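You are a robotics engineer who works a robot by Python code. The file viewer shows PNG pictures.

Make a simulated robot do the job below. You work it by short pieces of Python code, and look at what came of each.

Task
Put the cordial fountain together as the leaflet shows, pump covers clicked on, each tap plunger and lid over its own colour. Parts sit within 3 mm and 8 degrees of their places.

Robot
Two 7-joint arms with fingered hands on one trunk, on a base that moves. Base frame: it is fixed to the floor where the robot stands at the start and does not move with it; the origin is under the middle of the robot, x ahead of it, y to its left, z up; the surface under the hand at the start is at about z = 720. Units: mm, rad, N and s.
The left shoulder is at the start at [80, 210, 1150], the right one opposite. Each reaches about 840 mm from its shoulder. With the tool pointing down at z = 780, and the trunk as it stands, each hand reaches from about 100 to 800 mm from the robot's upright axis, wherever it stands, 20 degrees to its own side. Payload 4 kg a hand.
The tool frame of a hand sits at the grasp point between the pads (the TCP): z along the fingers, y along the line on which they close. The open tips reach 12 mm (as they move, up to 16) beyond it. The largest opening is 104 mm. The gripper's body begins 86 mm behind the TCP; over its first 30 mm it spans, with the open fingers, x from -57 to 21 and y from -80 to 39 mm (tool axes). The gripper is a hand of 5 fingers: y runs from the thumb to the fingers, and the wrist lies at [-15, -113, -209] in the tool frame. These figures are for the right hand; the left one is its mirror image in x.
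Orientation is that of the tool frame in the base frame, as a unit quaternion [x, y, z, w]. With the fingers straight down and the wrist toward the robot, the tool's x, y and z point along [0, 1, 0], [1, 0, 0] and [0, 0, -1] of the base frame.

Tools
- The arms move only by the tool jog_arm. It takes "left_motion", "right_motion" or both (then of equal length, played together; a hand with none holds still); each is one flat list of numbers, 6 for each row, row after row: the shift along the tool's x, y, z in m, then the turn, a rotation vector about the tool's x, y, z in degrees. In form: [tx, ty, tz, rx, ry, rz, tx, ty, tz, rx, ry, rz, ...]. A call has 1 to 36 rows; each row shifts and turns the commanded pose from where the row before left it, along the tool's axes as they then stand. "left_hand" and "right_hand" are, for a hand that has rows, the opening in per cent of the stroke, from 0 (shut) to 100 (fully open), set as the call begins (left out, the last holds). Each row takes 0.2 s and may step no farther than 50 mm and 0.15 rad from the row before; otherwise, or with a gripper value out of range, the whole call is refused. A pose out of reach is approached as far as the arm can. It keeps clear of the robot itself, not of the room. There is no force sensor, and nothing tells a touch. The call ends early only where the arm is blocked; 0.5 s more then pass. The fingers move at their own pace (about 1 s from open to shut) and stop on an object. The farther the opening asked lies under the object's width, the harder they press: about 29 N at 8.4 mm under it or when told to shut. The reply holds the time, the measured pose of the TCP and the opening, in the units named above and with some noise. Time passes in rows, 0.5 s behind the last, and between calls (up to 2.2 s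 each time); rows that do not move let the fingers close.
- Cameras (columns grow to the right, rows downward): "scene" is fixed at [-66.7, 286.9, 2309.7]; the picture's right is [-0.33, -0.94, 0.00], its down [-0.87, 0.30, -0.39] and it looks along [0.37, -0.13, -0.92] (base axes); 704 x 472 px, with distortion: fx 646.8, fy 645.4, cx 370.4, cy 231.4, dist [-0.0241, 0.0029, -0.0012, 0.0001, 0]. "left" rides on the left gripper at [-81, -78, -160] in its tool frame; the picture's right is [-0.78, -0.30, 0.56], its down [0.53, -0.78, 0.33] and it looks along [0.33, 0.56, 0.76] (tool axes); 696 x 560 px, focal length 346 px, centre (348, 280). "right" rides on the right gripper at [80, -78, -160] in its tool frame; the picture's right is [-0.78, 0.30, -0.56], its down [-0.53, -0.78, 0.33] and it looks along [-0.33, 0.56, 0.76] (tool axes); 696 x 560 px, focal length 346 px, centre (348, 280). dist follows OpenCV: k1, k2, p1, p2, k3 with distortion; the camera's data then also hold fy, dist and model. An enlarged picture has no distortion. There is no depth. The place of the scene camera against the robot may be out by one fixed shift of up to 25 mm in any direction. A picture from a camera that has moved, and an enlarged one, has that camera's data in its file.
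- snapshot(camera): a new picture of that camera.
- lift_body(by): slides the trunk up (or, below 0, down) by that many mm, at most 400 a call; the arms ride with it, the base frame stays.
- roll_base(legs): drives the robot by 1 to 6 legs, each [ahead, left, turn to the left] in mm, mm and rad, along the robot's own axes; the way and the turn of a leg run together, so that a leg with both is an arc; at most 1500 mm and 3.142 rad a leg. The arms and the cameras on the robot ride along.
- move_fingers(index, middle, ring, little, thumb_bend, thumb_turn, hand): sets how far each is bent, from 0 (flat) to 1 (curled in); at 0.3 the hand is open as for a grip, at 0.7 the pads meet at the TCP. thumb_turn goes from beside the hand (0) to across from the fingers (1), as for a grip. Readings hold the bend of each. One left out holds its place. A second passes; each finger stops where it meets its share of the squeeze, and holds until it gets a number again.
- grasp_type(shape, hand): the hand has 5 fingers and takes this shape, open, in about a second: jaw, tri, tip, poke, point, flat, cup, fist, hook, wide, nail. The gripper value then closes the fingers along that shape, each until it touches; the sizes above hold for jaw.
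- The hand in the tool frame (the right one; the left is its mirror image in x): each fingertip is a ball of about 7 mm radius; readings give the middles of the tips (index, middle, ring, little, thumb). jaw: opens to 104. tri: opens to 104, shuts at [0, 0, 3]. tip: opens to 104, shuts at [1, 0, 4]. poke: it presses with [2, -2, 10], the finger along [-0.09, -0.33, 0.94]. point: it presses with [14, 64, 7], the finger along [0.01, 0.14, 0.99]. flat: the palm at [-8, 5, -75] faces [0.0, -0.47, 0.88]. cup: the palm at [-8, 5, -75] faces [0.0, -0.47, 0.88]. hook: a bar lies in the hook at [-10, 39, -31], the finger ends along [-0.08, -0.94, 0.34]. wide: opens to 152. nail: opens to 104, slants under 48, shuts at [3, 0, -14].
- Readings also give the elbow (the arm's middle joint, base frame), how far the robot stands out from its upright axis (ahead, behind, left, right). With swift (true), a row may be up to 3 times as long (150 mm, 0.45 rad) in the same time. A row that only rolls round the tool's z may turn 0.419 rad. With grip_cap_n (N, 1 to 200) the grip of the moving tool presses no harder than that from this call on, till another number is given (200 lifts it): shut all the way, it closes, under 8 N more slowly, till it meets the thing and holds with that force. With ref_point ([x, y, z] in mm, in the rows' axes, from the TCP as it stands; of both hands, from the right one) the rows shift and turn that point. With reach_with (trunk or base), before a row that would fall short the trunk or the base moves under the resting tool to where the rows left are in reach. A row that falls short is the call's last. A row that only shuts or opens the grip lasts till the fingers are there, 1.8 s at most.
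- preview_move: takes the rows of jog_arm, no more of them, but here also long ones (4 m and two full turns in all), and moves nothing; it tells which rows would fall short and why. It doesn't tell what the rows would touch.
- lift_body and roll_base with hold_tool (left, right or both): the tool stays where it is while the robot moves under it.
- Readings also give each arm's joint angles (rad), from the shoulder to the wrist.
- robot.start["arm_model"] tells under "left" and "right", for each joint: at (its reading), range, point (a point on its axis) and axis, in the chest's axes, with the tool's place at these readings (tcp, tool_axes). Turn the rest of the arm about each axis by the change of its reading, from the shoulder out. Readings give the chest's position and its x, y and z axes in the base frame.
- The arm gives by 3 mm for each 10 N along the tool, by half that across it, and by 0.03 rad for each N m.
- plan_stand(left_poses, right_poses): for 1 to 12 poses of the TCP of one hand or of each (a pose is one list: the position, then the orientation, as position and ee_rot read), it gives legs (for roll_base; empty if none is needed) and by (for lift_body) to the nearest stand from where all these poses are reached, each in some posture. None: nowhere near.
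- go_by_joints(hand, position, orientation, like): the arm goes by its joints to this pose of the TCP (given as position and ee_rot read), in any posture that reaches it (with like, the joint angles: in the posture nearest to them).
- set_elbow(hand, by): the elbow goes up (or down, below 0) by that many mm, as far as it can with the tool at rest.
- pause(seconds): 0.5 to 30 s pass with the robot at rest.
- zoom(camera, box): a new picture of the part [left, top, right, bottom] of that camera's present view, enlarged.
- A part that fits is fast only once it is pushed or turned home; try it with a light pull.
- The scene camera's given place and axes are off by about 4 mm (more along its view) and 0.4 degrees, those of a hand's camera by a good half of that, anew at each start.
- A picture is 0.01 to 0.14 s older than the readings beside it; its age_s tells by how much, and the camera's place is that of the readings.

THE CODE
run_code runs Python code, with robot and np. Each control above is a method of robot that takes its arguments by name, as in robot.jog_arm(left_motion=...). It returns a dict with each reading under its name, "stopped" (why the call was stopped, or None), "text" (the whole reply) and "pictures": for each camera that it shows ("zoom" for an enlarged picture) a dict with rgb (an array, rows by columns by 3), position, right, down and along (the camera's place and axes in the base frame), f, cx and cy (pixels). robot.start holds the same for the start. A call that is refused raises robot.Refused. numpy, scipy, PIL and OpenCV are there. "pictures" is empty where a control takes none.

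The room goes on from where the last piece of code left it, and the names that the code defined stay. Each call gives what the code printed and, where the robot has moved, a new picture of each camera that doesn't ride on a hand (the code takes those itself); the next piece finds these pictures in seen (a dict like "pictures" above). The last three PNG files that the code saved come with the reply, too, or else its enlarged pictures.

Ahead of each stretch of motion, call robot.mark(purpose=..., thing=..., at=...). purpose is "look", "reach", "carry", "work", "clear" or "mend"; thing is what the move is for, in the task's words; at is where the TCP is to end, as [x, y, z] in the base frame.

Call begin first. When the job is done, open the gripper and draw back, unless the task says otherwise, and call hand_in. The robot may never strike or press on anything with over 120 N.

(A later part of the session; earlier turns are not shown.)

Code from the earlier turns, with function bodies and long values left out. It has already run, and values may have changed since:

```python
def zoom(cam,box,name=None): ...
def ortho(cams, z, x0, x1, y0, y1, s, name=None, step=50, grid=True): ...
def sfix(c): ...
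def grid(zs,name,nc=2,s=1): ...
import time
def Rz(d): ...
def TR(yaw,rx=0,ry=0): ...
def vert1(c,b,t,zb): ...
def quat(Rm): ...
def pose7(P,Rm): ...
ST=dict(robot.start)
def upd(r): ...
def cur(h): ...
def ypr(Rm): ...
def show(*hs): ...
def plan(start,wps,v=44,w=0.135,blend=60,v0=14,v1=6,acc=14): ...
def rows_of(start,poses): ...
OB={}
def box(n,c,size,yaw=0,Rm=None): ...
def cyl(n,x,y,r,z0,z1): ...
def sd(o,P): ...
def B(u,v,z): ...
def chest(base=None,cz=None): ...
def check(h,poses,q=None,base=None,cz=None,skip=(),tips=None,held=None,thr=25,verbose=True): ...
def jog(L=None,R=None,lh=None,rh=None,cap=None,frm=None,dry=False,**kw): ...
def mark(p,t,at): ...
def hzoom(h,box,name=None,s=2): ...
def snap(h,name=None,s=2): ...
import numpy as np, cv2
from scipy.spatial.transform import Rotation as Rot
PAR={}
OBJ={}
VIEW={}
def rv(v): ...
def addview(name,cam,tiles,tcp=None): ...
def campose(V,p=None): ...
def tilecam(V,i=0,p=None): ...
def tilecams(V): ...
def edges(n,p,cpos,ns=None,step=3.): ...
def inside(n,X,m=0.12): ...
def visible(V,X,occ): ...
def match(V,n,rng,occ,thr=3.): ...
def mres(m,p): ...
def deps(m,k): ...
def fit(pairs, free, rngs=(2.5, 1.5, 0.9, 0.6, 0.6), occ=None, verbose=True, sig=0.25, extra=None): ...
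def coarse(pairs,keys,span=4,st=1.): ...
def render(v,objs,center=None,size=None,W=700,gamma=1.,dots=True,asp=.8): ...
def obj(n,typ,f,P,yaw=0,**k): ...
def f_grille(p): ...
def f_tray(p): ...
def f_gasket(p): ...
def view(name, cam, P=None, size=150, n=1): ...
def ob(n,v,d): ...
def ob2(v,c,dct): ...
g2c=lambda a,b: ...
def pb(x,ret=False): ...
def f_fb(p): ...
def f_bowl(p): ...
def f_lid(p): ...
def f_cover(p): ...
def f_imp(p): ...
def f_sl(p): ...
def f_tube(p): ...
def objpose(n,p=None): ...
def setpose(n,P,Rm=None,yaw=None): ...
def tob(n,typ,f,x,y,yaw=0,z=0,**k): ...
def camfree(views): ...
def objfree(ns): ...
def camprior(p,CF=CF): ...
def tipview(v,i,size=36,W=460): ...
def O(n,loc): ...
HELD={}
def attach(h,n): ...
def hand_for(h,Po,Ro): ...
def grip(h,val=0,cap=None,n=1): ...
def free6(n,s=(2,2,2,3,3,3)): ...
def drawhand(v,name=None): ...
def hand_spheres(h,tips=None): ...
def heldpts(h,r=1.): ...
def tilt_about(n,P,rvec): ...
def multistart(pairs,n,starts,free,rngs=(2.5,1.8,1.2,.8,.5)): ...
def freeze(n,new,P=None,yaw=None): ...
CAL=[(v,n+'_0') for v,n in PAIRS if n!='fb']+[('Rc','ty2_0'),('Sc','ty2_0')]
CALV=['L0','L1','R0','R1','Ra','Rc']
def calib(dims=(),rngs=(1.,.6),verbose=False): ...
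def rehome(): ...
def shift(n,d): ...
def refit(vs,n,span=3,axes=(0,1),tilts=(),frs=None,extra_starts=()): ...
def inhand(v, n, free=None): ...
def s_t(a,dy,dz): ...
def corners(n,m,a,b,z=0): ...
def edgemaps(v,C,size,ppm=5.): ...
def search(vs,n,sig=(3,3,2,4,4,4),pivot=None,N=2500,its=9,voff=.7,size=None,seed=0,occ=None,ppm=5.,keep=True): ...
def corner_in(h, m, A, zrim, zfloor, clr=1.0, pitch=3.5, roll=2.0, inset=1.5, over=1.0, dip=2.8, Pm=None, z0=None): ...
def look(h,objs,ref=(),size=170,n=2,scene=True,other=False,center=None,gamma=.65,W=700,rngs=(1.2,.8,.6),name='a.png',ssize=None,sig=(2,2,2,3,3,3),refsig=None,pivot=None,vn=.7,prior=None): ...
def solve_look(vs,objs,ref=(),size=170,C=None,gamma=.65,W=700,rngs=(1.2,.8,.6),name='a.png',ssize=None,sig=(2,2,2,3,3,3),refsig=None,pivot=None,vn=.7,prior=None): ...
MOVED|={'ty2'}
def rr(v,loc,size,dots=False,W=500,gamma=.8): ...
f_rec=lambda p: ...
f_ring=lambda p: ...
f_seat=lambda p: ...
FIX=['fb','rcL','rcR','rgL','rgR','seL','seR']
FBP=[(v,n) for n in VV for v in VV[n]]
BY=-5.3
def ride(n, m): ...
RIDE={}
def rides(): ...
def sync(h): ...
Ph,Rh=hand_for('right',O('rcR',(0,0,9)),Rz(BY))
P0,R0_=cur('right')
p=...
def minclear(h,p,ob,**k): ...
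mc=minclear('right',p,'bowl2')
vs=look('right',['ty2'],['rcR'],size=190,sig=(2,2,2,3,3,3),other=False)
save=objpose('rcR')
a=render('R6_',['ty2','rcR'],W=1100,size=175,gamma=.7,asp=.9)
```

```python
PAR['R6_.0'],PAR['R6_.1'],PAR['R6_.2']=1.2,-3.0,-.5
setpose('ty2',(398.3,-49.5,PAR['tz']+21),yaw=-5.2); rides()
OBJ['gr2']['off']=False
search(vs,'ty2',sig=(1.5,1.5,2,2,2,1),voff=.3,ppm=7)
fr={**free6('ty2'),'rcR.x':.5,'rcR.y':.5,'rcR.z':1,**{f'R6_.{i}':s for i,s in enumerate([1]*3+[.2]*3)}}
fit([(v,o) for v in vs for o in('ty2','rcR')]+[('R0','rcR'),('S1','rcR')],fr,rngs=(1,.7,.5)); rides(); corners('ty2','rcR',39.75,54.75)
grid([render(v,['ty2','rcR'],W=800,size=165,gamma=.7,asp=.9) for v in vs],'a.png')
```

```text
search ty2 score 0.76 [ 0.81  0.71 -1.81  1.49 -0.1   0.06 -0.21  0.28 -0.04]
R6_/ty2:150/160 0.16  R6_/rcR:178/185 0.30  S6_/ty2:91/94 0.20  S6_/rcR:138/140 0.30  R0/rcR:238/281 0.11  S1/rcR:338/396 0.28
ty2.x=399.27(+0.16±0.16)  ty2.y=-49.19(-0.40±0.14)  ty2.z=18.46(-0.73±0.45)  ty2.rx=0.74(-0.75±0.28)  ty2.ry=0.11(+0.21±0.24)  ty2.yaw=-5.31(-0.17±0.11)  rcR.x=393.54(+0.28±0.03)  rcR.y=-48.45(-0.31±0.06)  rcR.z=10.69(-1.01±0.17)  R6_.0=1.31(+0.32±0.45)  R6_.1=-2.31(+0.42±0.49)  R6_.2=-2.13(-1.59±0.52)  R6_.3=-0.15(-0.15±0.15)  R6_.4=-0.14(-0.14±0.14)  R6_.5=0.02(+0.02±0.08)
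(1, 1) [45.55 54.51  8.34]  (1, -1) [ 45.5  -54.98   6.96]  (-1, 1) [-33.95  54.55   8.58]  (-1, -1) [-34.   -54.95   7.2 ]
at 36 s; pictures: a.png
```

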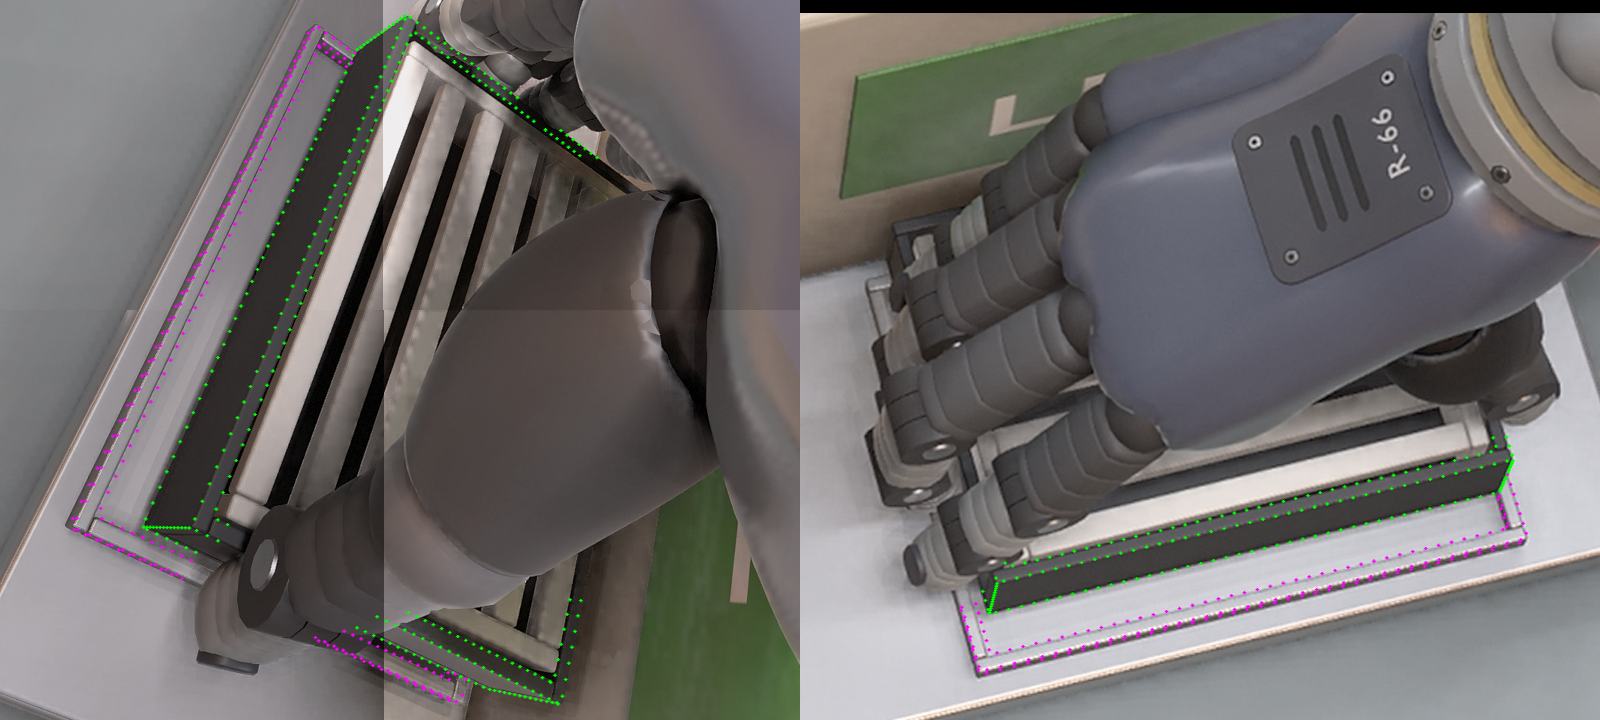

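```python
za=hzoom('right',[215,440,330,532]); zb=hzoom('right',[330,468,445,560]); zc=hzoom('right',[300,255,415,347])
VIEW['R6_']['tiles']+= [za,zb,zc]
for t in(za,zb,zc): t['sm']=cv2.GaussianBlur(np.sqrt(t['rgb'].astype(np.float32))*16,(0,0),1.0)
grid([render('R6_',['ty2','rcR'],center=O('ty2',l),size=50,W=520,gamma=.6,dots=d,asp=1) for d in(False,True) for l in((-39.7,-54.7,4),(39.7,-54.7,8),(-39.7,54.7,4))],'a.png',nc=3)
```

```text
at 36 s; pictures: a.png
```

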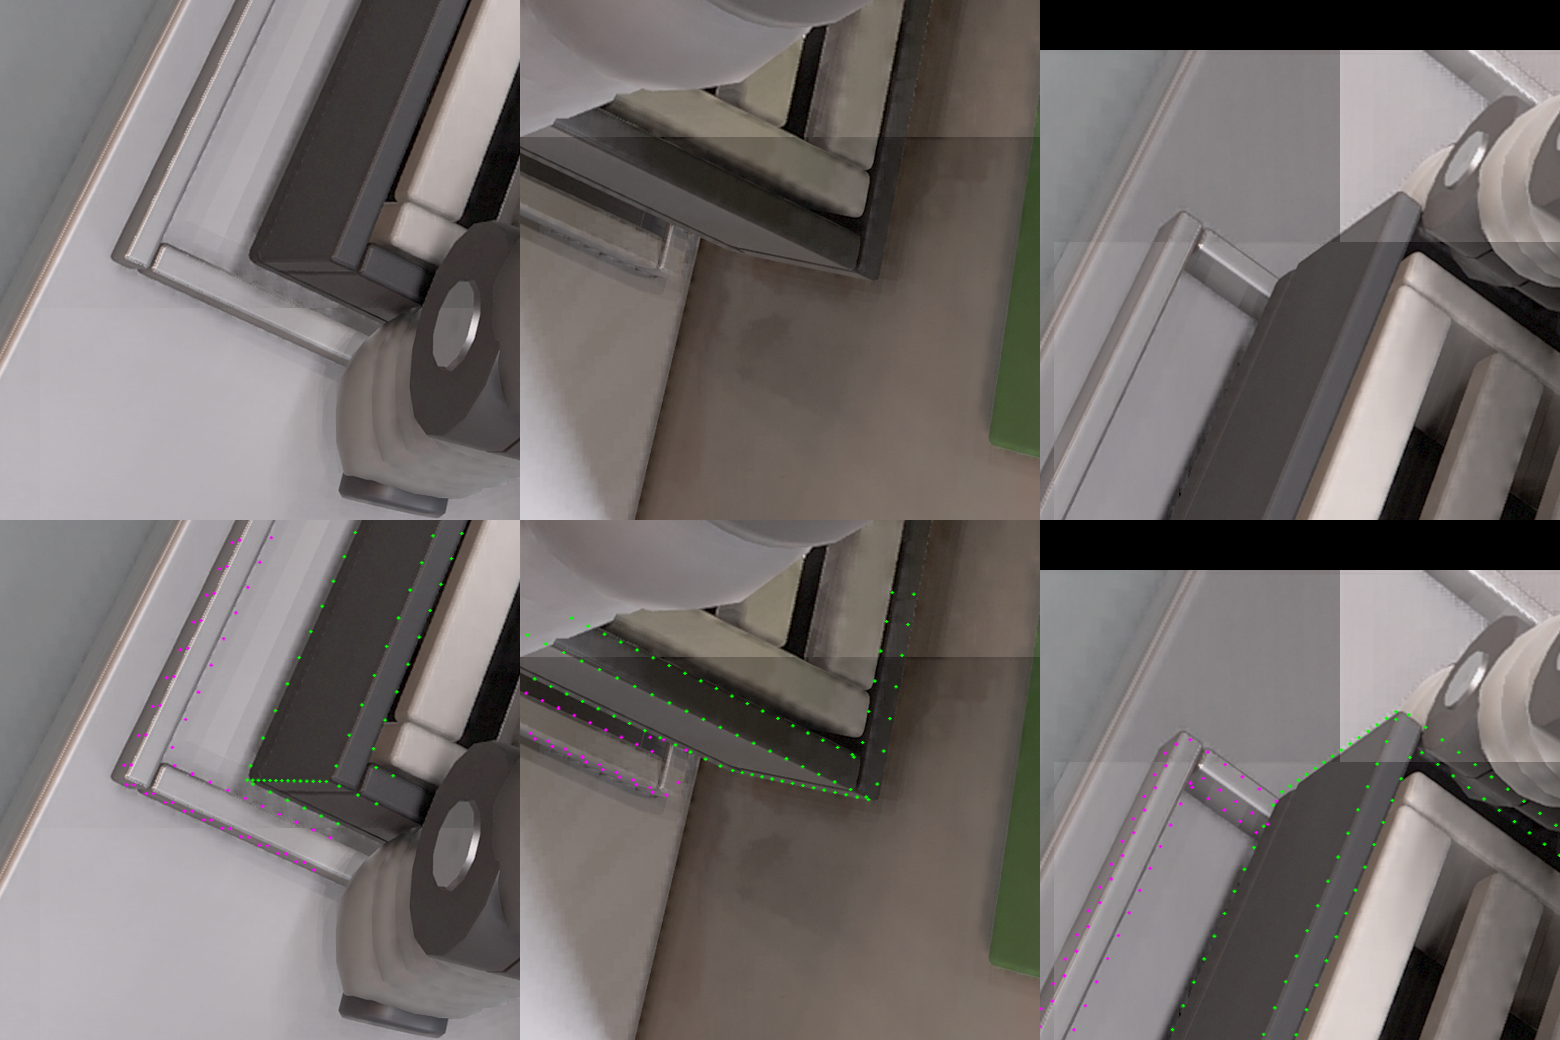

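```python
PAR['RC.h']=4.; PAR['rcR.z']=9.8; PAR['rcL.z']=10.3; PAR['R6_.0']+=.7
fr={**free6('ty2'),'rcR.x':.5,'rcR.y':.5,'rcR.z':1,'RC.h':.3,'RC.w':.3,'RC.l':.3,'RC.t':.1,**{f'R6_.{i}':s for i,s in enumerate([1]*3+[.2]*3)}}
fit([(v,o) for v in vs for o in('ty2','rcR')]+[('R0','rcR'),('S1','rcR')],fr,rngs=(.8,.6,.45,.35)); rides(); corners('ty2','rcR',39.75,54.75)
grid([render('R6_',['ty2','rcR'],center=O('ty2',l),size=50,W=440,gamma=.6,asp=1) for l in((-39.7,-54.7,4),(39.7,-54.7,8),(-39.7,54.7,4))],'a.png',nc=3)
```

```text
R6_/ty2:144/158 0.13  R6_/rcR:181/185 0.14  S6_/ty2:85/94 0.15  S6_/rcR:139/140 0.10  R0/rcR:239/241 0.10  S1/rcR:358/396 0.13
ty2.x=398.98(-0.29±0.17)  ty2.y=-48.77(+0.42±0.15)  ty2.z=19.55(+1.08±0.45)  ty2.rx=0.90(+0.16±0.28)  ty2.ry=0.15(+0.05±0.26)  ty2.yaw=-5.22(+0.09±0.12)  rcR.x=393.22(-0.32±0.04)  rcR.y=-48.03(+0.41±0.06)  rcR.z=10.66(+0.86±0.21)  RC.h=4.49(+0.49±0.15)  RC.w=87.75(+0.59±0.07)  RC.l=117.72(+0.28±0.08)  RC.t=2.94(-0.06±0.04)  R6_.0=0.95(-1.05±0.45)  R6_.1=-2.28(+0.03±0.49)  R6_.2=-1.28(+0.85±0.52)  R6_.3=-0.04(+0.11±0.14)  R6_.4=-0.21(-0.07±0.14)  R6_.5=0.05(+0.03±0.07)
(1, 1) [45.49 54.58  9.56]  (1, -1) [ 45.61 -54.91   7.88]  (-1, 1) [-34.01  54.49   9.89]  (-1, -1) [-33.89 -54.99   8.21]
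at 36 s; pictures: a.png
```

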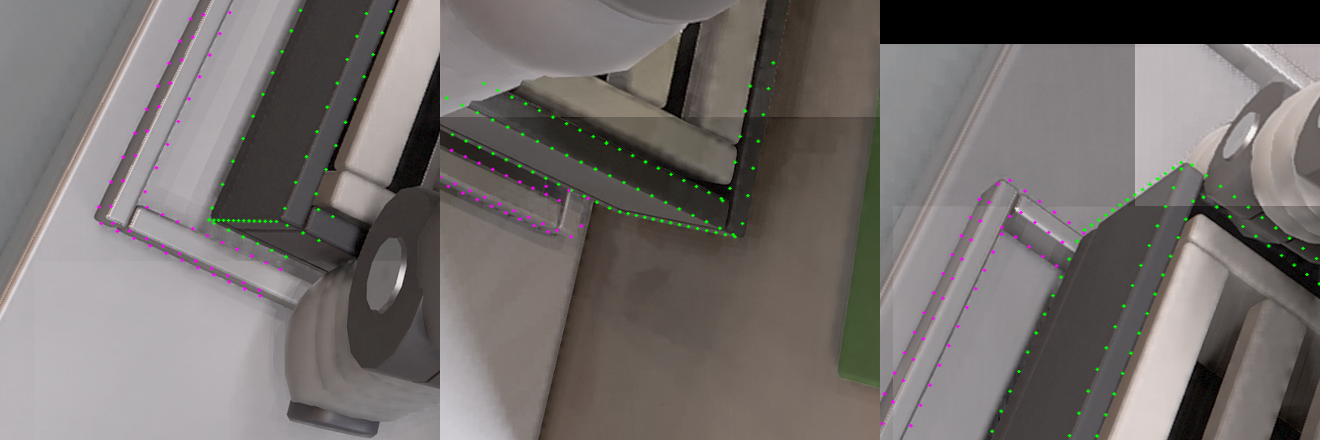

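```python
EST={}
def raw(h): return np.array(ST[h+'_position'],float),Rot.from_quat(ST[h+'_ee_rot']).as_matrix()
def cur(h):
    P,Rm=raw(h)
    if h in EST:
        d=Rot.from_matrix(EST[h].T@Rm).as_rotvec()
        if np.linalg.norm(d)<np.radians(1.0): Rm=EST[h]
        else: del EST[h]
    return P,Rm
_jog=jog
def jog(L=None,R=None,**k):
    r=_jog(L=L,R=R,**k)
    if not k.get('dry'):
        for h,p in(('left',L),('right',R)):
            if p is not None:
                d=Rot.from_matrix(p[-1][1].T@raw(h)[1]).as_rotvec(); EST[h]=p[-1][1]@Rot.from_rotvec(d*.35).as_matrix()
    return r
def corner_in(h,m,A,zrim,zfloor,clr=1.0,pitch=3.5,roll=2.,inset=1.5,over=1.,dip=2.8,Pm=None,z0=None,fin=None,dz=4):
    Pt,Rt=objpose(m) if Pm is None else Pm; A=np.array(A,float); sx,sy=np.sign(A[:2]); out=[]
    def ps(off,z,k):
        Ro=Rt@rv([-sy*roll*k,sx*pitch*k,0]); Aw=Pt+Rt@np.array([A[0]+sx*off,A[1]+sy*off,z]); return hand_for(h,Aw-Ro@A,Ro)
    o=clr+over; fin=o-.5 if fin is None else fin
    for off,z,k in[(-inset,zrim+1.5 if z0 is None else z0,1),(-inset,zrim-dip*.5,1),(-inset,zrim-dip,1),(0,zrim-dip,1),(o,zrim-dip,1),(o,zrim-dip-.2,.6),(o,zrim-dip-.4,.2),(o,zrim-dip-.6,0)]: out.append(ps(off,z,k))
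    z=zrim-dip-.6
    while z>zfloor+1e-6:
        z=max(zfloor,z-dz); out.append(ps(fin,z,0))
    return out
attach('right','ty2')
ps=corner_in('right','rcR',(-39.75,-54.75,0),4.5,-.5,clr=1.2,pitch=2.2,roll=1.6,inset=1.0,over=0.,dip=2.2,z0=7,fin=.3)
ps=[((cur('right')[0]+ps[0][0])/2,ps[0][1])]+ps
jog(R=ps); sync('right')
vs=look('right',['ty2'],['rcR'],size=180,sig=(1.5,1.5,2,2,2,2),vn=1.2); rides()
corners('ty2','rcR',39.75,54.75)
```

```text
right at [367.5 -45.8 746.5] err [-0.17 -0.09 -0.41] rot err [ 0.09 -0.04  0.06] open 100.5
search rcR score 0.78 [ 0.    0.    0.    0.    0.    0.    1.53 -2.05  0.34]
search ty2 score 0.74 [-0.25 -0.29  0.66  0.64 -0.07  0.18 -0.05  0.33 -0.14]
R7_/ty2:125/128 0.15  R7_/rcR:165/168 0.17  S7_/ty2:68/68 0.24  S7_/rcR:123/123 0.16
ty2.x=392.38(-0.11±0.20)  ty2.y=-48.59(+0.07±0.11)  ty2.z=10.70(+0.28±0.41)  ty2.rx=0.45(-0.22±0.25)  ty2.ry=0.06(+0.14±0.32)  ty2.yaw=-5.06(+0.02±0.11)  R7_.0=1.52(+0.04±0.36)  R7_.1=-1.64(+0.08±0.36)  R7_.2=0.40(+0.19±0.49)  R7_.3=-0.02(-0.02±0.11)  R7_.4=-0.03(-0.03±0.11)  R7_.5=0.07(+0.07±0.06)
(1, 1) [38.75 54.26  0.4 ]  (1, -1) [ 39.17 -55.23  -0.46]  (-1, 1) [-40.75  53.96   0.53]  (-1, -1) [-40.33 -55.54  -0.32]
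at 38 s; pictures: scene, a.png
```

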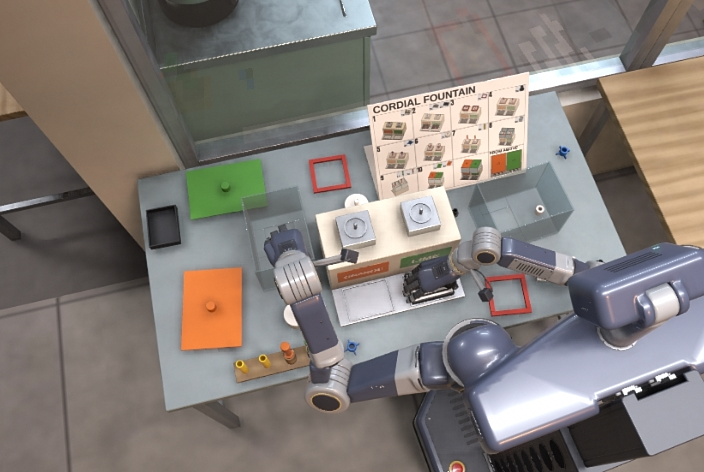

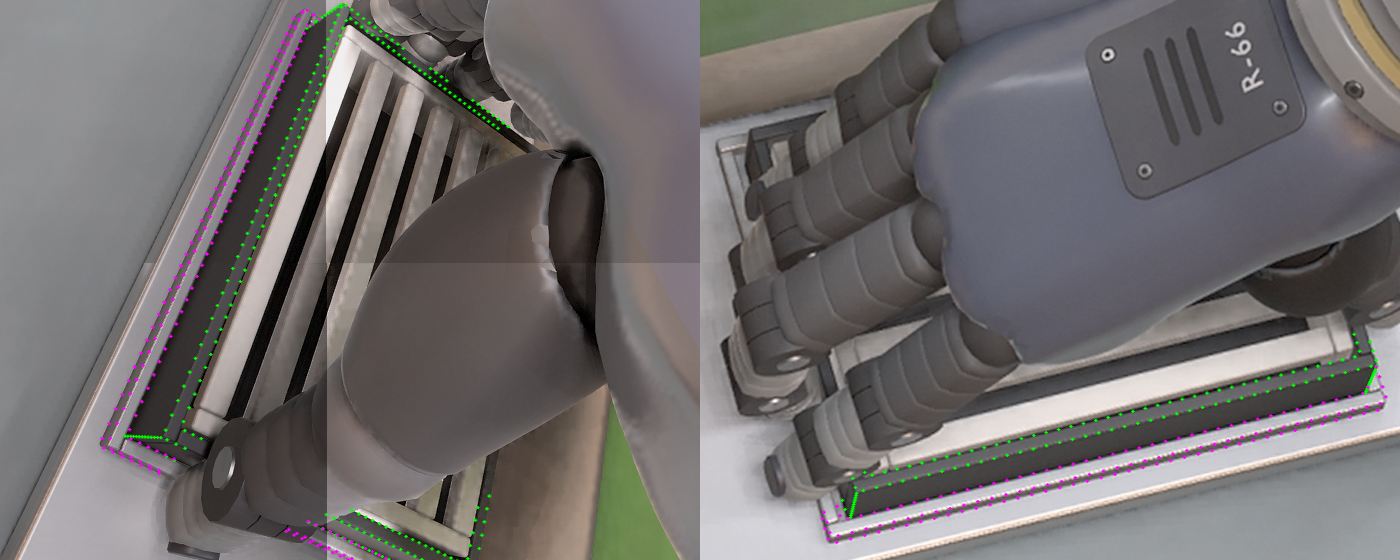

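```python
mark('clear','drip tray',(400,-560,1000))
grip('right',82); del HELD['right']
P,Rm=cur('right')
p=plan(cur('right'),[(P+[-12,0,50],Rm,30),((335,-120,960),TR(65),110),((400,-560,1000),TR(0))],v0=10,v1=14); check('right',p)
jog(R=p); show('right')
vs=look('scene',['gr2','ty2'],scene=False,n=1,size=130,sig=(1.5,1.5,1,0,0,2),prior=(1,1,.2,.3,.3,2),name='b.png'); corners('ty2','rcR',39.75,54.75); corners('gr2','rcR',35.8,50.6)
zz=[sfix(zoom('scene',b)) for b in([140,330,352,472],[330,330,542,472],[492,240,704,382])]
for z in zz: z['rgb']=((z['rgb']/255.)**.6*255).astype(np.uint8)
ortho(zz,250,-350,500,-700,800,.9,'a.png',step=100)
```

```text
right open 125.0 tips [[6.3, 68.4, -2.8], [-11.0, 69.3, -1.7], [-27.7, 69.8, -6.0], [-43.2, 66.2, -25.9], [1.7, -70.0, -3.4]] at [368.5 -46.6 745.9]
right 18 rows; ik err 0.1 q_end [ 1.36  0.9  -0.68  2.14  1.04 -1.95  0.13] elbow [ 144. -629.  950.] near {'hand/base': (17.2, 0, 8), 'hand/plate': (19.0, 0, 30)}
right at [ 398.1 -558.9 1000.1] err [-1.9  1.1  0.1] rot err [0.   0.16 0.16] open 124.9
right [ 398.1 -558.9 1000.1] ypr [0.06 0.06 0.  ] open 124.9 wide elbow [94.3, -663.4, 992.4] q [1.571, 1.059, -0.916, 2.152, 1.203, -1.742, 0.236]
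t 44.3 base [31.5, -195.7, 0.0] chest z 1151.0
search gr2 score 0.87 [0.08 0.06 1.2  0.   0.   0.64]
search ty2 score 0.85 [-0.05  0.12  0.77  0.    0.   -0.07]
S8_/gr2:440/453 0.15  S8_/ty2:195/197 0.13
gr2.x=392.44(-0.02±0.09)  gr2.y=-48.57(-0.01±0.09)  gr2.z=15.42(+0.02±0.20)  gr2.rx=0.25(-0.21±0.19)  gr2.ry=0.03(-0.03±0.19)  gr2.yaw=-4.53(-0.10±0.08)  ty2.x=392.41(+0.08±0.11)  ty2.y=-48.53(-0.05±0.09)  ty2.z=11.47(+0.01±0.20)  ty2.rx=0.35(-0.11±0.20)  ty2.ry=-0.10(-0.16±0.21)  ty2.yaw=-5.07(+0.06±0.09)
(1, 1) [38.78 54.32  1.2 ]  (1, -1) [ 39.19 -55.17   0.52]  (-1, 1) [-40.72  54.03   1.1 ]  (-1, -1) [-40.31 -55.47   0.42]  
(1, 1) [34.4  50.46  4.94]  (1, -1) [ 35.74 -50.73   4.51]  (-1, 1) [-37.2   49.51   5.  ]  (-1, -1) [-35.86 -51.68   4.57]
at 44 s; pictures: scene, b.png, a.png
```

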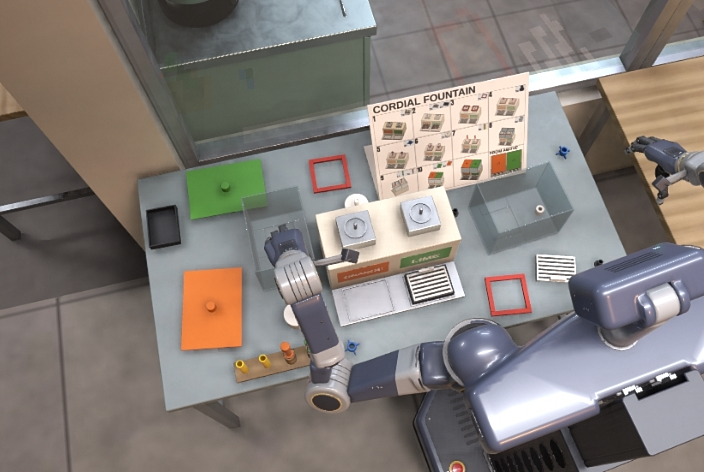

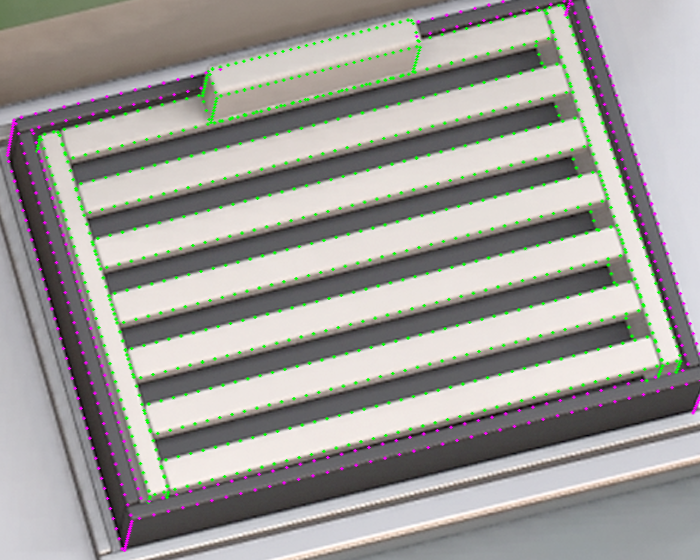

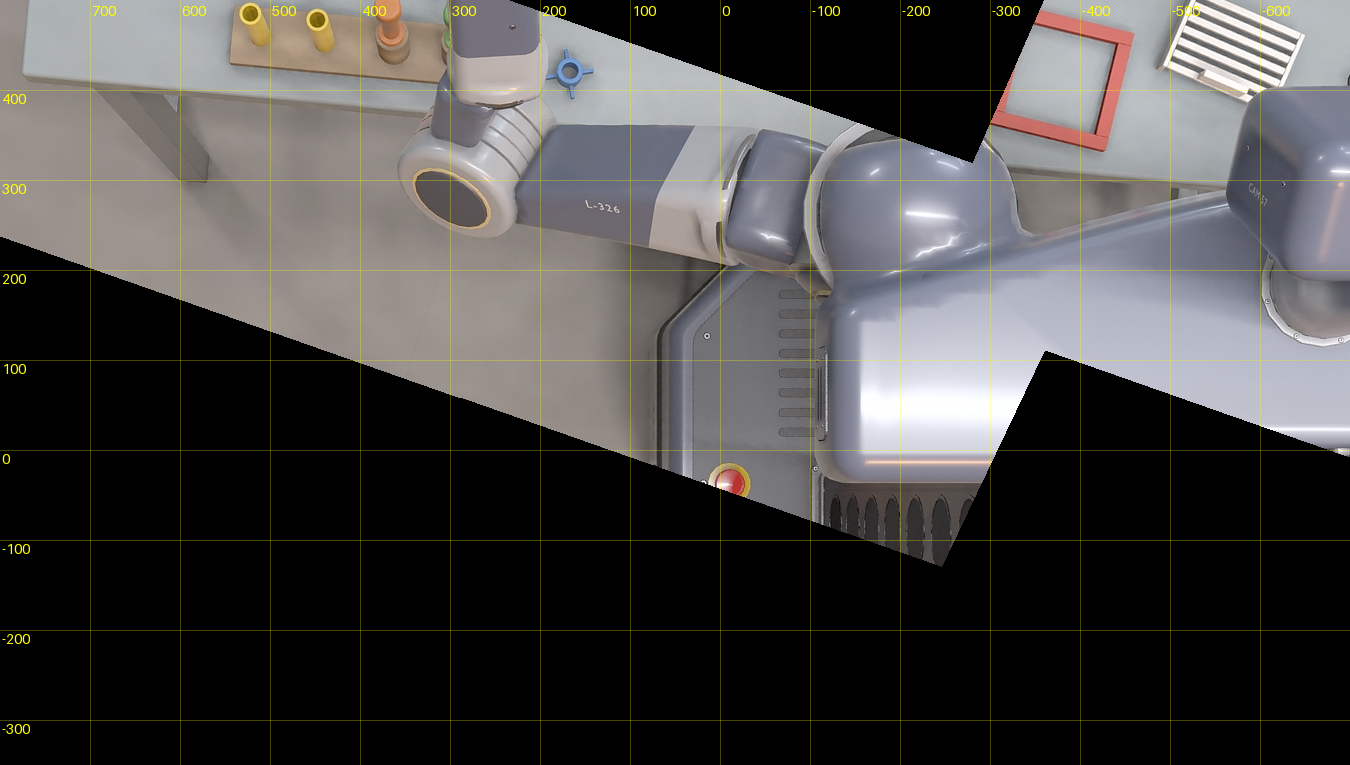

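```python
freeze('ty2','ty2_a',(392.4,-48.5,PAR['tz']+11.2),-5.1); freeze('gr2','gr2_a',(392.4,-48.5,PAR['tz']+15),-4.5)
for v in('R7_','S7_','S8_'): VIEW[v]['occ']=FIX+['ty2_a','gr2_a']
freeze('ty2','ty2_h',(399,-48.8,PAR['tz']+19.6),-5.2)
for v in('R6_','S6_'): VIEW[v]['occ']=FIX+['ty2_h']
freeze('gr2','gr2_h',(515,-524,PAR['tz']+23),-86.6)
for v in('R1_','S1_','Rc','Sc'): VIEW[v]['occ']=['ty2_0','gr2_h']
CAL+=[('R6_','rcR'),('S6_','rcR'),('R7_','rcR'),('S7_','rcR'),('R1_','ty2_0')]+[(v,n) for v,n in FBP if n[:2] in('rc','se')]
CALV+=['R6_','R7_','R1_']
def calib(dims=(),rngs=(.8,.5),verbose=False):
    CF=camfree(CALV); CF['left.2']=CF['right.2']=3.5
    for v in CALV:
        for i in range(6): CF[f'{v}.{i}']=.6 if i<3 else .13
    ns={n for v,n in CAL}; fr={k:50 for k in CF}; fr.update(objfree(ns)); fr['tz']=5
    for n in ns:
        if n in FIX: fr[n+'.z']=2; fr[n+'.yaw']=1
    fr.update({k:.7 for k in PAR if k.split('.')[0] in dims})
    M=fit(CAL,fr,rngs=rngs,extra=lambda p:np.repeat(np.array([p.get(k,0)/s for k,s in CF.items()])/4,16),verbose=verbose)
    for c in['scene','left','right']+CALV: print(c,np.array([PAR[f'{c}.{i}'] for i in range(6)]),end='; ')
    print('tz',PAR['tz']); return M
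t0=time.time(); M=calib(); rehome(); print(time.time()-t0)
for n in FIX: print(n,objpose(n)[0],round(PAR[n+'.yaw'],2),end='; ')
tab=O('gr1',(PAR['GR.to'],0,31)); Rg=TR(PAR['gr1.yaw']-180); print(tab)
tipsT=[[-9,24,4],[9,23,4],[25,-7,-55],[36,-8,-61],[0,-25,3]]
p=plan(cur('left'),[((350,-200,1000),TR(-20),120),(tab+[0,0,110],Rg,40),(tab+[0,0,40],Rg)],v0=12,v1=8); q=check('left',p,tips=tipsT)
jog(L=p,dry=True)
```

```text
scene [14.3  -8.39 -0.25 -0.47 -0.19 -0.28]; left [-0.37 -0.13 -3.35  0.06  0.06  0.13]; right [ 0.79  2.    4.24 -0.02  0.09 -0.1 ]; L0 [-0.34 -0.72 -0.66  0.02  0.04 -0.03]; L1 [ 0.32  0.72  0.78 -0.02 -0.03 -0.05]; R0 [-0.33  0.05 -0.19 -0.01  0.02 -0.  ]; R1 [ 0.6  -0.48 -0.63  0.   -0.   -0.03]; Ra [-0.22  0.64  0.14  0.09 -0.01  0.01]; Rc [-0.28  0.94  0.42  0.18  0.03  0.04]; R6_ [ 0.34 -0.8  -0.19 -0.14 -0.05 -0.02]; R7_ [ 0.49 -0.34  0.3  -0.05 -0.09  0.01]; R1_ [-0.27 -0.04  0.03  0.01 -0.01  0.01]; tz 718.7561702368257
14.183753967285156
fb [522.75  22.17 718.76] -5.32; rcL [406.84 112.09 730.13] -5.3; rcR [392.19 -47.86 729.6 ] -5.29; rgL [532.78  99.52 910.6 ] -5.32; rgR [517.44 -59.24 910.63] -5.32; seL [530.97  99.94 877.61] -5.2; seR [515.61 -58.94 879.48] -5.24; [ 294.27 -364.16  749.76]
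left 21 rows; ik err 0.0 q_end [-0.35  1.1  -1.75  1.71  0.44 -1.58  1.74] elbow [ 369.  -60. 1017.] near {}
every row is in reach
left fingertips at the last pose, as now bent (base frame): [[344.0, -393.0, 784.0], [352.0, -378.0, 783.0], [360.0, -363.0, 787.0], [363.0, -348.0, 806.0], [239.0, -341.0, 785.0]]
at 44 s; pictures: scene
```

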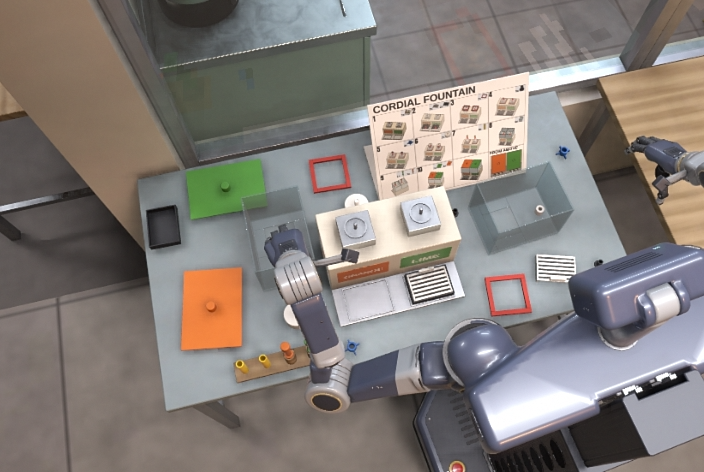

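```python
mark('reach','drip grille',tab)
upd(robot.grasp_type(shape='tri',hand='left'))
p=plan(cur('left'),[((350,-200,1000),TR(-20),120),(tab+[0,0,110],Rg,40),(tab+[0,0,35],Rg)],v0=12,v1=8)
jog(L=p,lh=32); show('left')
MOVED|={'gr1'}
vs=look('left',['gr1'],size=160,sig=(2,2,0,0,0,1),scene=False)
print(objpose('gr1')[0]-objpose('gr1_0')[0])
```

```text
left at [ 294.1 -364.7  781.4] err [-0.17 -0.54 -3.36] rot err [ 0.13  0.22 -0.01] open 33.0
left [ 294.1 -364.7  781.4] ypr [-23.5    0.09   0.01] open 33.0 tri elbow [383.2, -79.0, 1067.0] q [-0.401, 1.262, -1.909, 1.696, 0.579, -1.473, 1.911]
t 50.5 base [31.5, -195.7, 0.0] chest z 1153.7
search gr1 score 0.87 [ 0.22 -3.01  0.    0.    0.    0.23]
L9_/gr1:324/329 0.15
gr1.x=324.36(-0.05±0.05)  gr1.y=-380.19(-0.01±0.06)  gr1.yaw=156.65(-0.08±0.08)
[ 0.17 -3.02  0.  ]
at 51 s; pictures: scene, a.png
```

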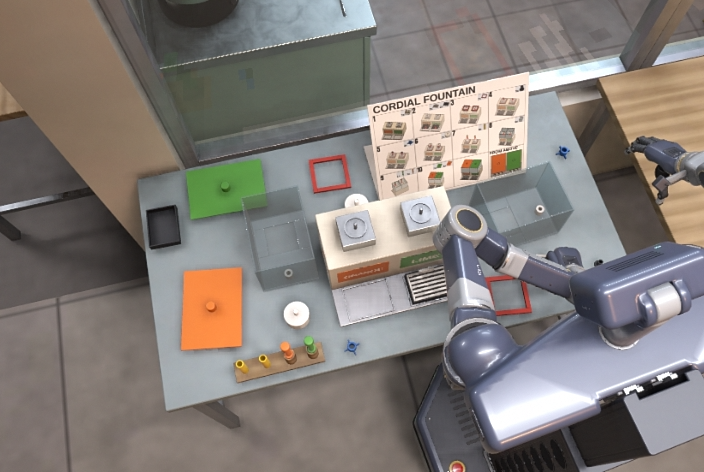

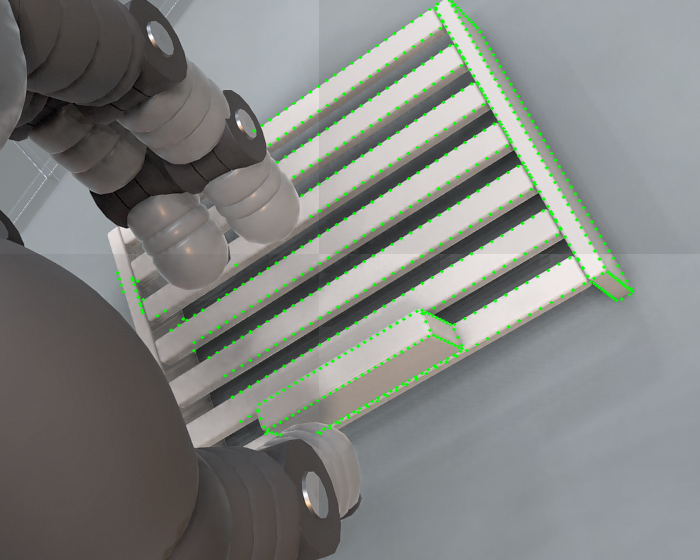

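```python
fit([('L9_','gr1')],free6('gr1',(3,3,3,.2,.2,1)),rngs=(.8,.5,.4))
zg=PAR['gr1.z']
CAL+=[('L9_','gr1_0')]; CALV+=['L9_']; VIEW['L9_']['occ']=['gr1_0']
tab=O('gr1',(PAR['GR.to'],0,30.6)); Rg=TR(PAR['gr1.yaw']-180); print(tab)
if abs(zg)<2.5:
    jog(L=plan(cur('left'),[(tab+[0,0,16],Rg,8),(tab,Rg)],v=14,v0=8,v1=4))
    grip('left',0,cap=200)
    vs=look('left',['gr1'],size=160,sig=(2,2,1,1,1,4),scene=False,pivot=O('gr1',(32,0,25)))
```

```text
L9_/gr1:321/330 0.12
gr1.x=324.65(+0.29±0.26)  gr1.y=-380.22(-0.03±0.08)  gr1.z=-0.55(-0.55±0.39)  gr1.rx=0.01(+0.01±0.15)  gr1.ry=0.02(+0.02±0.17)  gr1.yaw=156.66(+0.01±0.10)
[ 294.7  -367.3   748.82]
left at [ 295.5 -367.4  749.1] err [ 0.8  -0.1   0.28] rot err [ 0.05  0.08 -0.16] open 33.0
left open 1.6 tips [[-10.7, 5.9, 4.2], [8.1, 7.7, 3.0], [24.8, -6.9, -56.8], [36.6, -7.7, -62.9], [0.0, -9.0, 2.1]] at [ 295.4 -367.3  749.5]
search gr1 score 0.89 [ 0.55  0.01  0.22  0.6   0.5  -1.74]
L10_/gr1:220/225 0.14
gr1.x=324.40(-0.19±0.51)  gr1.y=-380.80(+0.02±0.16)  gr1.z=-0.59(+0.13±0.68)  gr1.rx=0.47(-0.15±0.35)  gr1.ry=0.55(+0.04±0.31)  gr1.yaw=154.87(-0.05±0.17)
at 53 s; pictures: scene, a.png
```

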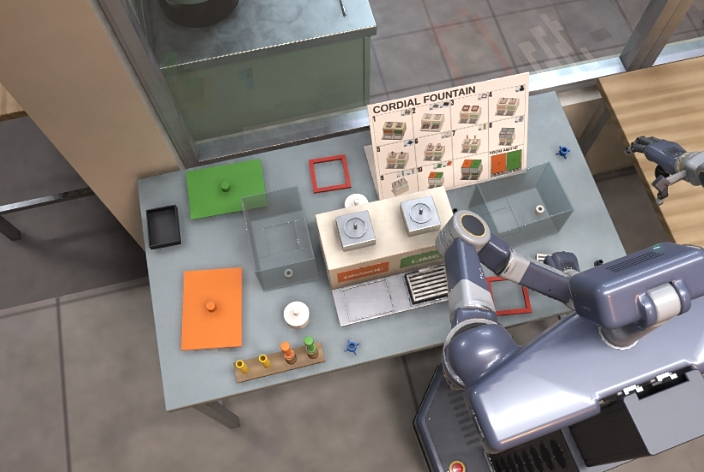

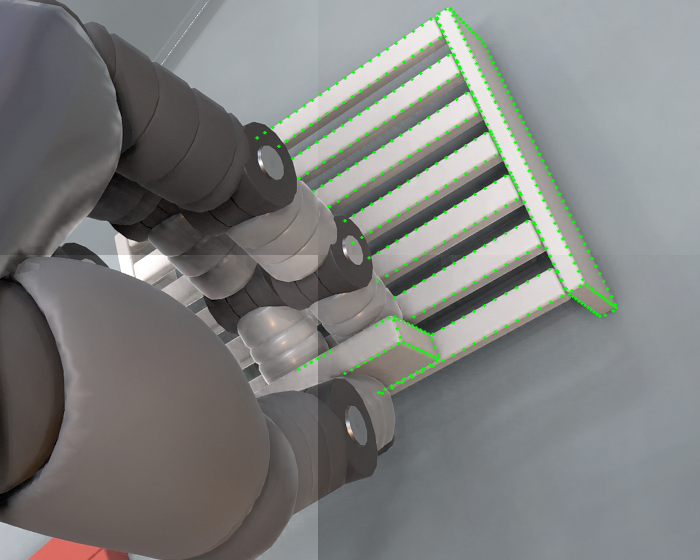

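```python
attach('left','gr1')
Ph,Rh=hand_for('left',O('ty1',(0,0,PAR['TY.h']+8)),Rz(PAR['ty1.yaw'])); Rh=rv(Rh[:,0]*0)@Rh; print(Ph,ypr(Rh))
P0,R0_=cur('left')
p=plan(cur('left'),[(P0+[0,0,70],R0_,45),((320,-100,905),TR(-40),110),((420,240,930),TR(-65))],v0=8,v1=12); q=check('left',p,held=heldpts('left'))
def rebase(pose,b0,b1):
    Q=Rz(b1[2]-b0[2]); return Q@(pose[0]-[b0[0],b0[1],0])+[b1[0],b1[1],0],Q@pose[1]
def bnow(): b=ST['robot x, y, heading']; return (ST['chest position'][0],ST['chest position'][1],np.degrees(b[2]))
for b in[(170,345,0),(200,330,0),(170,345,-10),(190,340,-10)]:
    st=rebase(p[-1],bnow(),b); p2=plan(st,[(Ph+[-10,0,70],Rh,50),(Ph-[0,0,26],Rh)]); print(b,st[0]); q2=check('left',p2,q=q,base=b,held=heldpts('left'))
    Pg=O('ty1',(-22,0,15)); Rt=TR(PAR['ty1.yaw']-90); p3=plan(p2[-1],[(Ph+[0,0,20],Rh,25),(Pg+[0,0,70],Rt,20),(Pg,Rt)]); check('left',p3,q=q2,base=b)
```

```text
[783.65 591.46 778.82] [-95.37  -0.7   -0.13]
left 19 rows; ik err 0.1 q_end [ 1.57  1.64 -1.7   1.39  2.31 -1.34 -1.45] elbow [  90.  310. 1174.] near {'held/table': (6.1, 0, 76), 'held/base': (7.1, 12, 32), 'held/seatL': (17.2, 15, 37)}
(170, 345, 0) [558.7 782.7 930. ]
left 12 rows; ik err 16.1 q_end [ 0.36  1.27 -1.73  0.19  2.3  -1.44 -1.97] elbow [ 510.  675. 1064.] near {'held/table': (2.5, 11, 0), 'hand/table': (22.8, 11, 23)}
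left 17 rows; ik err 12.4 q_end [ 0.46  1.56 -2.43  1.24  0.91 -0.34  1.4 ] elbow [ 511.  700. 1164.] near {'hand/table': (3.7, 16, 23)}
(200, 330, 0) [588.7 767.7 930. ]
left 12 rows; ik err 0.1 q_end [ 0.45  1.26 -1.72  0.29  2.26 -1.45 -1.97] elbow [ 528.  683. 1061.] near {'held/table': (2.5, 11, 0), 'hand/table': (22.8, 11, 23)}
left 17 rows; ik err 0.1 q_end [ 0.64  1.5  -2.29  1.37  0.77 -0.45  1.33] elbow [ 510.  730. 1142.] near {'hand/table': (3.7, 16, 23)}
(170, 345, -10) [628.8  708.55 930.  ]
left 10 rows; ik err 0.1 q_end [ 0.67  1.26 -1.74  0.35  2.26 -1.43 -1.95] elbow [ 527.  690. 1063.] near {'held/table': (2.5, 9, 0), 'hand/table': (22.8, 9, 23)}
left 17 rows; ik err 0.1 q_end [ 0.85  1.47 -2.25  1.39  0.75 -0.48  1.3 ] elbow [ 508.  737. 1134.] near {'hand/table': (3.7, 16, 23)}
(190, 340, -10) [648.8  703.55 930.  ]
left 10 rows; ik err 0.1 q_end [ 0.79  1.27 -1.76  0.54  2.24 -1.37 -1.89] elbow [ 528.  714. 1065.] near {'held/table': (2.5, 9, 0), 'hand/table': (22.8, 9, 23)}
left 17 rows; ik err 0.1 q_end [ 0.94  1.43 -2.21  1.47  0.68 -0.53  1.27] elbow [ 508.  751. 1121.] near {'hand/table': (3.7, 16, 23)}
at 53 s; pictures: none, as the robot has not moved
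```

```python
def roll_to(x,y,hd,**k):
    b=bnow(); th=np.radians(hd-b[2]); d=Rz(-b[2])[:2,:2]@np.array([x-b[0],y-b[1]])
    if abs(th)>1e-3:
        A=np.array([[np.sin(th),-(1-np.cos(th))],[1-np.cos(th),np.sin(th)]])/th; d=np.linalg.solve(A,d)
    upd(robot.roll_base(legs=[[float(d[0]),float(d[1]),float(th)]],**k)); EST.clear(); print('base',bnow())
p=plan(cur('left'),[(P0+[0,0,90],R0_,55),((305,-110,945),TR(-40),110),((400,190,945),TR(-62))],v0=8,v1=12); q=check('left',p,held=heldpts('left'))
mark('carry','drip grille',Ph-[0,0,26])
jog(L=p); show('left')
roll_to(175,340,-12); sync('left'); show()
Ph,Rh=hand_for('left',O('ty1',(0,0,PAR['TY.h']+11)),Rz(PAR['ty1.yaw']))
p2=plan(cur('left'),[(Ph+[-10,0,60],Rh,50),(Ph,Rh)],v0=10,v1=5); check('left',p2,held=heldpts('left'))
jog(L=p2,dry=True)
```

```text
left 19 rows; ik err 10.3 q_end [ 1.67  1.6  -1.58  1.64  2.19 -1.29 -1.2 ] elbow [  59.  308. 1158.] near {'held/table': (5.8, 0, 76), 'held/seatL': (22.3, 18, 36)}
left at [ 301.7 -161.5  919.3] err [ -98.3 -351.5  -25.7] rot err [-0.22 -0.06 25.23] open 0.2
left [ 301.7 -161.5  919.3] ypr [-36.77  -0.2   -0.1 ] open 0.2 tri elbow [359.3, 181.3, 1176.1] q [0.531, 1.628, -1.799, 2.52, 0.757, -1.293, 1.51]
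t 55.6 base [31.4, -195.7, 0.0] chest z 1156.6
base (173.6, 344.6, np.float64(-12.490479933851946))
left [446.4 322.9 920.4] ypr [-48.89   0.04  -0.11] open 0.3 tri elbow [574.0, 645.2, 1177.8] q [0.531, 1.634, -1.792, 2.517, 0.768, -1.293, 1.506]
right [ 456.9  -85.  1000.1] ypr [-12.02   0.09   0.07] open 124.9 wide elbow [136.9, -119.6, 994.1] q [1.58, 1.044, -0.937, 2.161, 1.187, -1.731, 0.23]
t 58.9 base [172.0, 347.8, -0.218] chest z 1156.8
left 15 rows; ik err 0.1 q_end [ 0.81  1.31 -1.75  0.53  2.26 -1.41 -1.87] elbow [ 524.  712. 1083.] near {'held/bowl1': (-6.9, 4, 76)}
every row is in reach
left fingertips at the last pose, as now bent (base frame): [[775.0, 586.0, 778.0], [792.0, 586.0, 779.0], [809.0, 596.0, 846.0], [822.0, 596.0, 851.0], [785.0, 600.0, 779.0]]
at 59 s; pictures: scene
```

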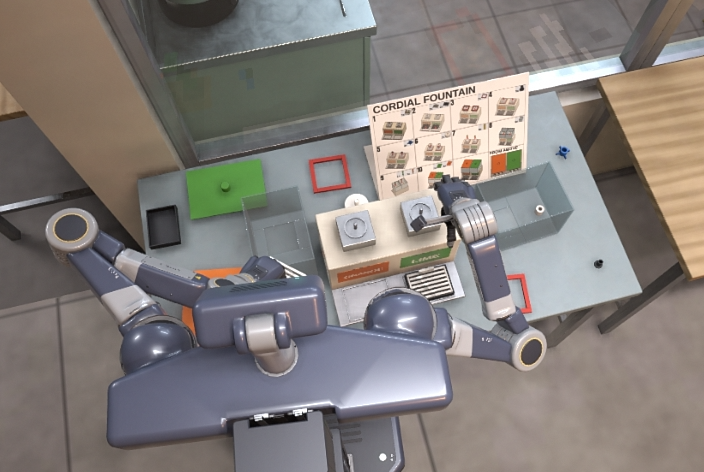

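```python
_jog2=jog
def jog(L=None,R=None,tol=9,**k):
    if not k.get('dry') and k.pop('pre',True):
        n=max(len(p) for p in(L,R) if p is not None)
        if n>8:
            a={h+'_motion':[float(x) for x in np.vstack([rows_of(cur(h),p),np.zeros((n-len(p),6))])[:36].ravel()] for h,p in(('left',L),('right',R)) if p is not None}
            t=robot.preview_move(**a)['text']
            if not t.startswith('every row is in reach'): print(t); raise RuntimeError('preview')
    r=_jog2(L=L,R=R,**k)
    if not k.get('dry'):
        for h,p in(('left',L),('right',R)):
            if p is not None and np.linalg.norm(raw(h)[0]-p[-1][0])>tol: print(r['text'][:400]); raise RuntimeError('short')
    return r
p2=plan(cur('left'),[((620,520,925),TR(-75),110),(Ph+[-8,0,45],Rh,35),(Ph,Rh)],v0=10,v1=5); check('left',p2,held=heldpts('left'))
jog(L=p2); sync('left'); show('left')
vs=look('left',['gr1'],['ty1'],size=170,sig=(2,2,2,4,4,3),vn=1.5,pivot=O('gr1',(32,0,25)))
corners('gr1','ty1',35.8,50.6)
```

```text
left 15 rows; ik err 0.1 q_end [ 0.81  1.31 -1.74  0.53  2.24 -1.41 -1.87] elbow [ 524.  712. 1081.] near {'held/bowl1': (20.8, 0, 32)}
left hand would fall short: row 2, 3, 4, 5, 6, 7, 8, 9, 10, 11, 12 (row 2: the arm would meet the robot's body; short by 23.0 mm and 0.035 rad; another posture of the arm reaches the last pose; with reach_with the robot looks for a place from which the rows are in reach)
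left fingertips at the last pose, as now bent (base frame): [[775.0, 586.0, 778.0], [792.0, 586.0, 779.0], [809.0, 596.0, 847.0], [822.0, 596.0, 851.0], [785.0, 600.0, 779.0]]
Traceback (most recent call last):
  File "code51", line 16, in <module>
    jog(L=p2); sync('left'); show('left')
    ~~~^^^^^^
  File "code51", line 9, in jog
    if not t.startswith('every row is in reach'): print(t); raise RuntimeError('preview')
                                                            ^^^^^^^^^^^^^^^^^^^^^^^^^^^^^
RuntimeError: preview
at 59 s; pictures: scene
```

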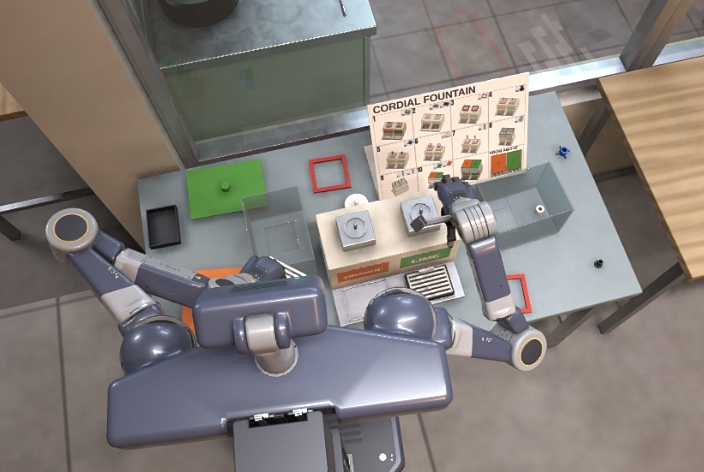

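```python
p2=plan(cur('left'),[((610,400,925),TR(-55),90),((730,550,900),TR(-85),70),(Ph+[-4,0,40],Rh,25),(Ph,Rh)],v0=10,v1=5); check('left',p2,held=heldpts('left'))
jog(L=p2); sync('left'); show('left')
vs=look('left',['gr1'],['ty1'],size=170,sig=(2,2,2,4,4,3),vn=1.5,pivot=O('gr1',(32,0,25)))
corners('gr1','ty1',35.8,50.6)
```

```text
left 15 rows; ik err 0.1 q_end [ 0.81  1.29 -1.68  0.53  2.18 -1.42 -1.86] elbow [ 522.  712. 1076.] near {'held/bowl1': (20.1, 5, 76)}
left at [784.4 591.7 779.8] err [ 0.75  0.24 -2.02] rot err [-0.11 -0.04  0.22] open 0.2
left [784.4 591.7 779.8] ypr [-95.3   -0.74  -0.11] open 0.2 tri elbow [514.3, 716.8, 1064.2] q [0.826, 1.262, -1.585, 0.553, 2.077, -1.435, -1.836]
t 62.8 base [172.0, 347.9, -0.218] chest z 1156.0
search ty1 score 0.74 [ 0.    0.    0.    0.    0.    0.    3.6  -1.62  1.46]
search gr1 score 0.68 [ 3.85 -2.14  0.33  4.75 -1.25  2.93 -0.31 -0.11  0.24]
L11_/gr1:209/210 0.12  L11_/ty1:131/131 0.14  S11_/gr1:349/356 0.22  S11_/ty1:183/190 0.15
gr1.x=786.52(+0.16±0.09)  gr1.y=559.42(-0.04±0.08)  gr1.z=27.56(-0.28±0.18)  gr1.rx=4.62(-0.12±0.20)  gr1.ry=-1.15(-0.01±0.15)  gr1.yaw=85.71(-0.04±0.07)  L11_.0=3.30(+0.01±0.43)  L11_.1=-1.47(+0.26±0.38)  L11_.2=1.71(+0.01±0.47)  L11_.3=0.00(+0.00±0.10)  L11_.4=-0.06(-0.06±0.10)  L11_.5=-0.04(-0.04±0.07)
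(1, 1) [33.99 45.5  29.78]  (1, -1) [ 39.16 -55.56  31.2 ]  (-1, 1) [-37.27  41.77  23.92]  (-1, -1) [-32.1  -59.29  25.34]
at 63 s; pictures: scene, a.png
```

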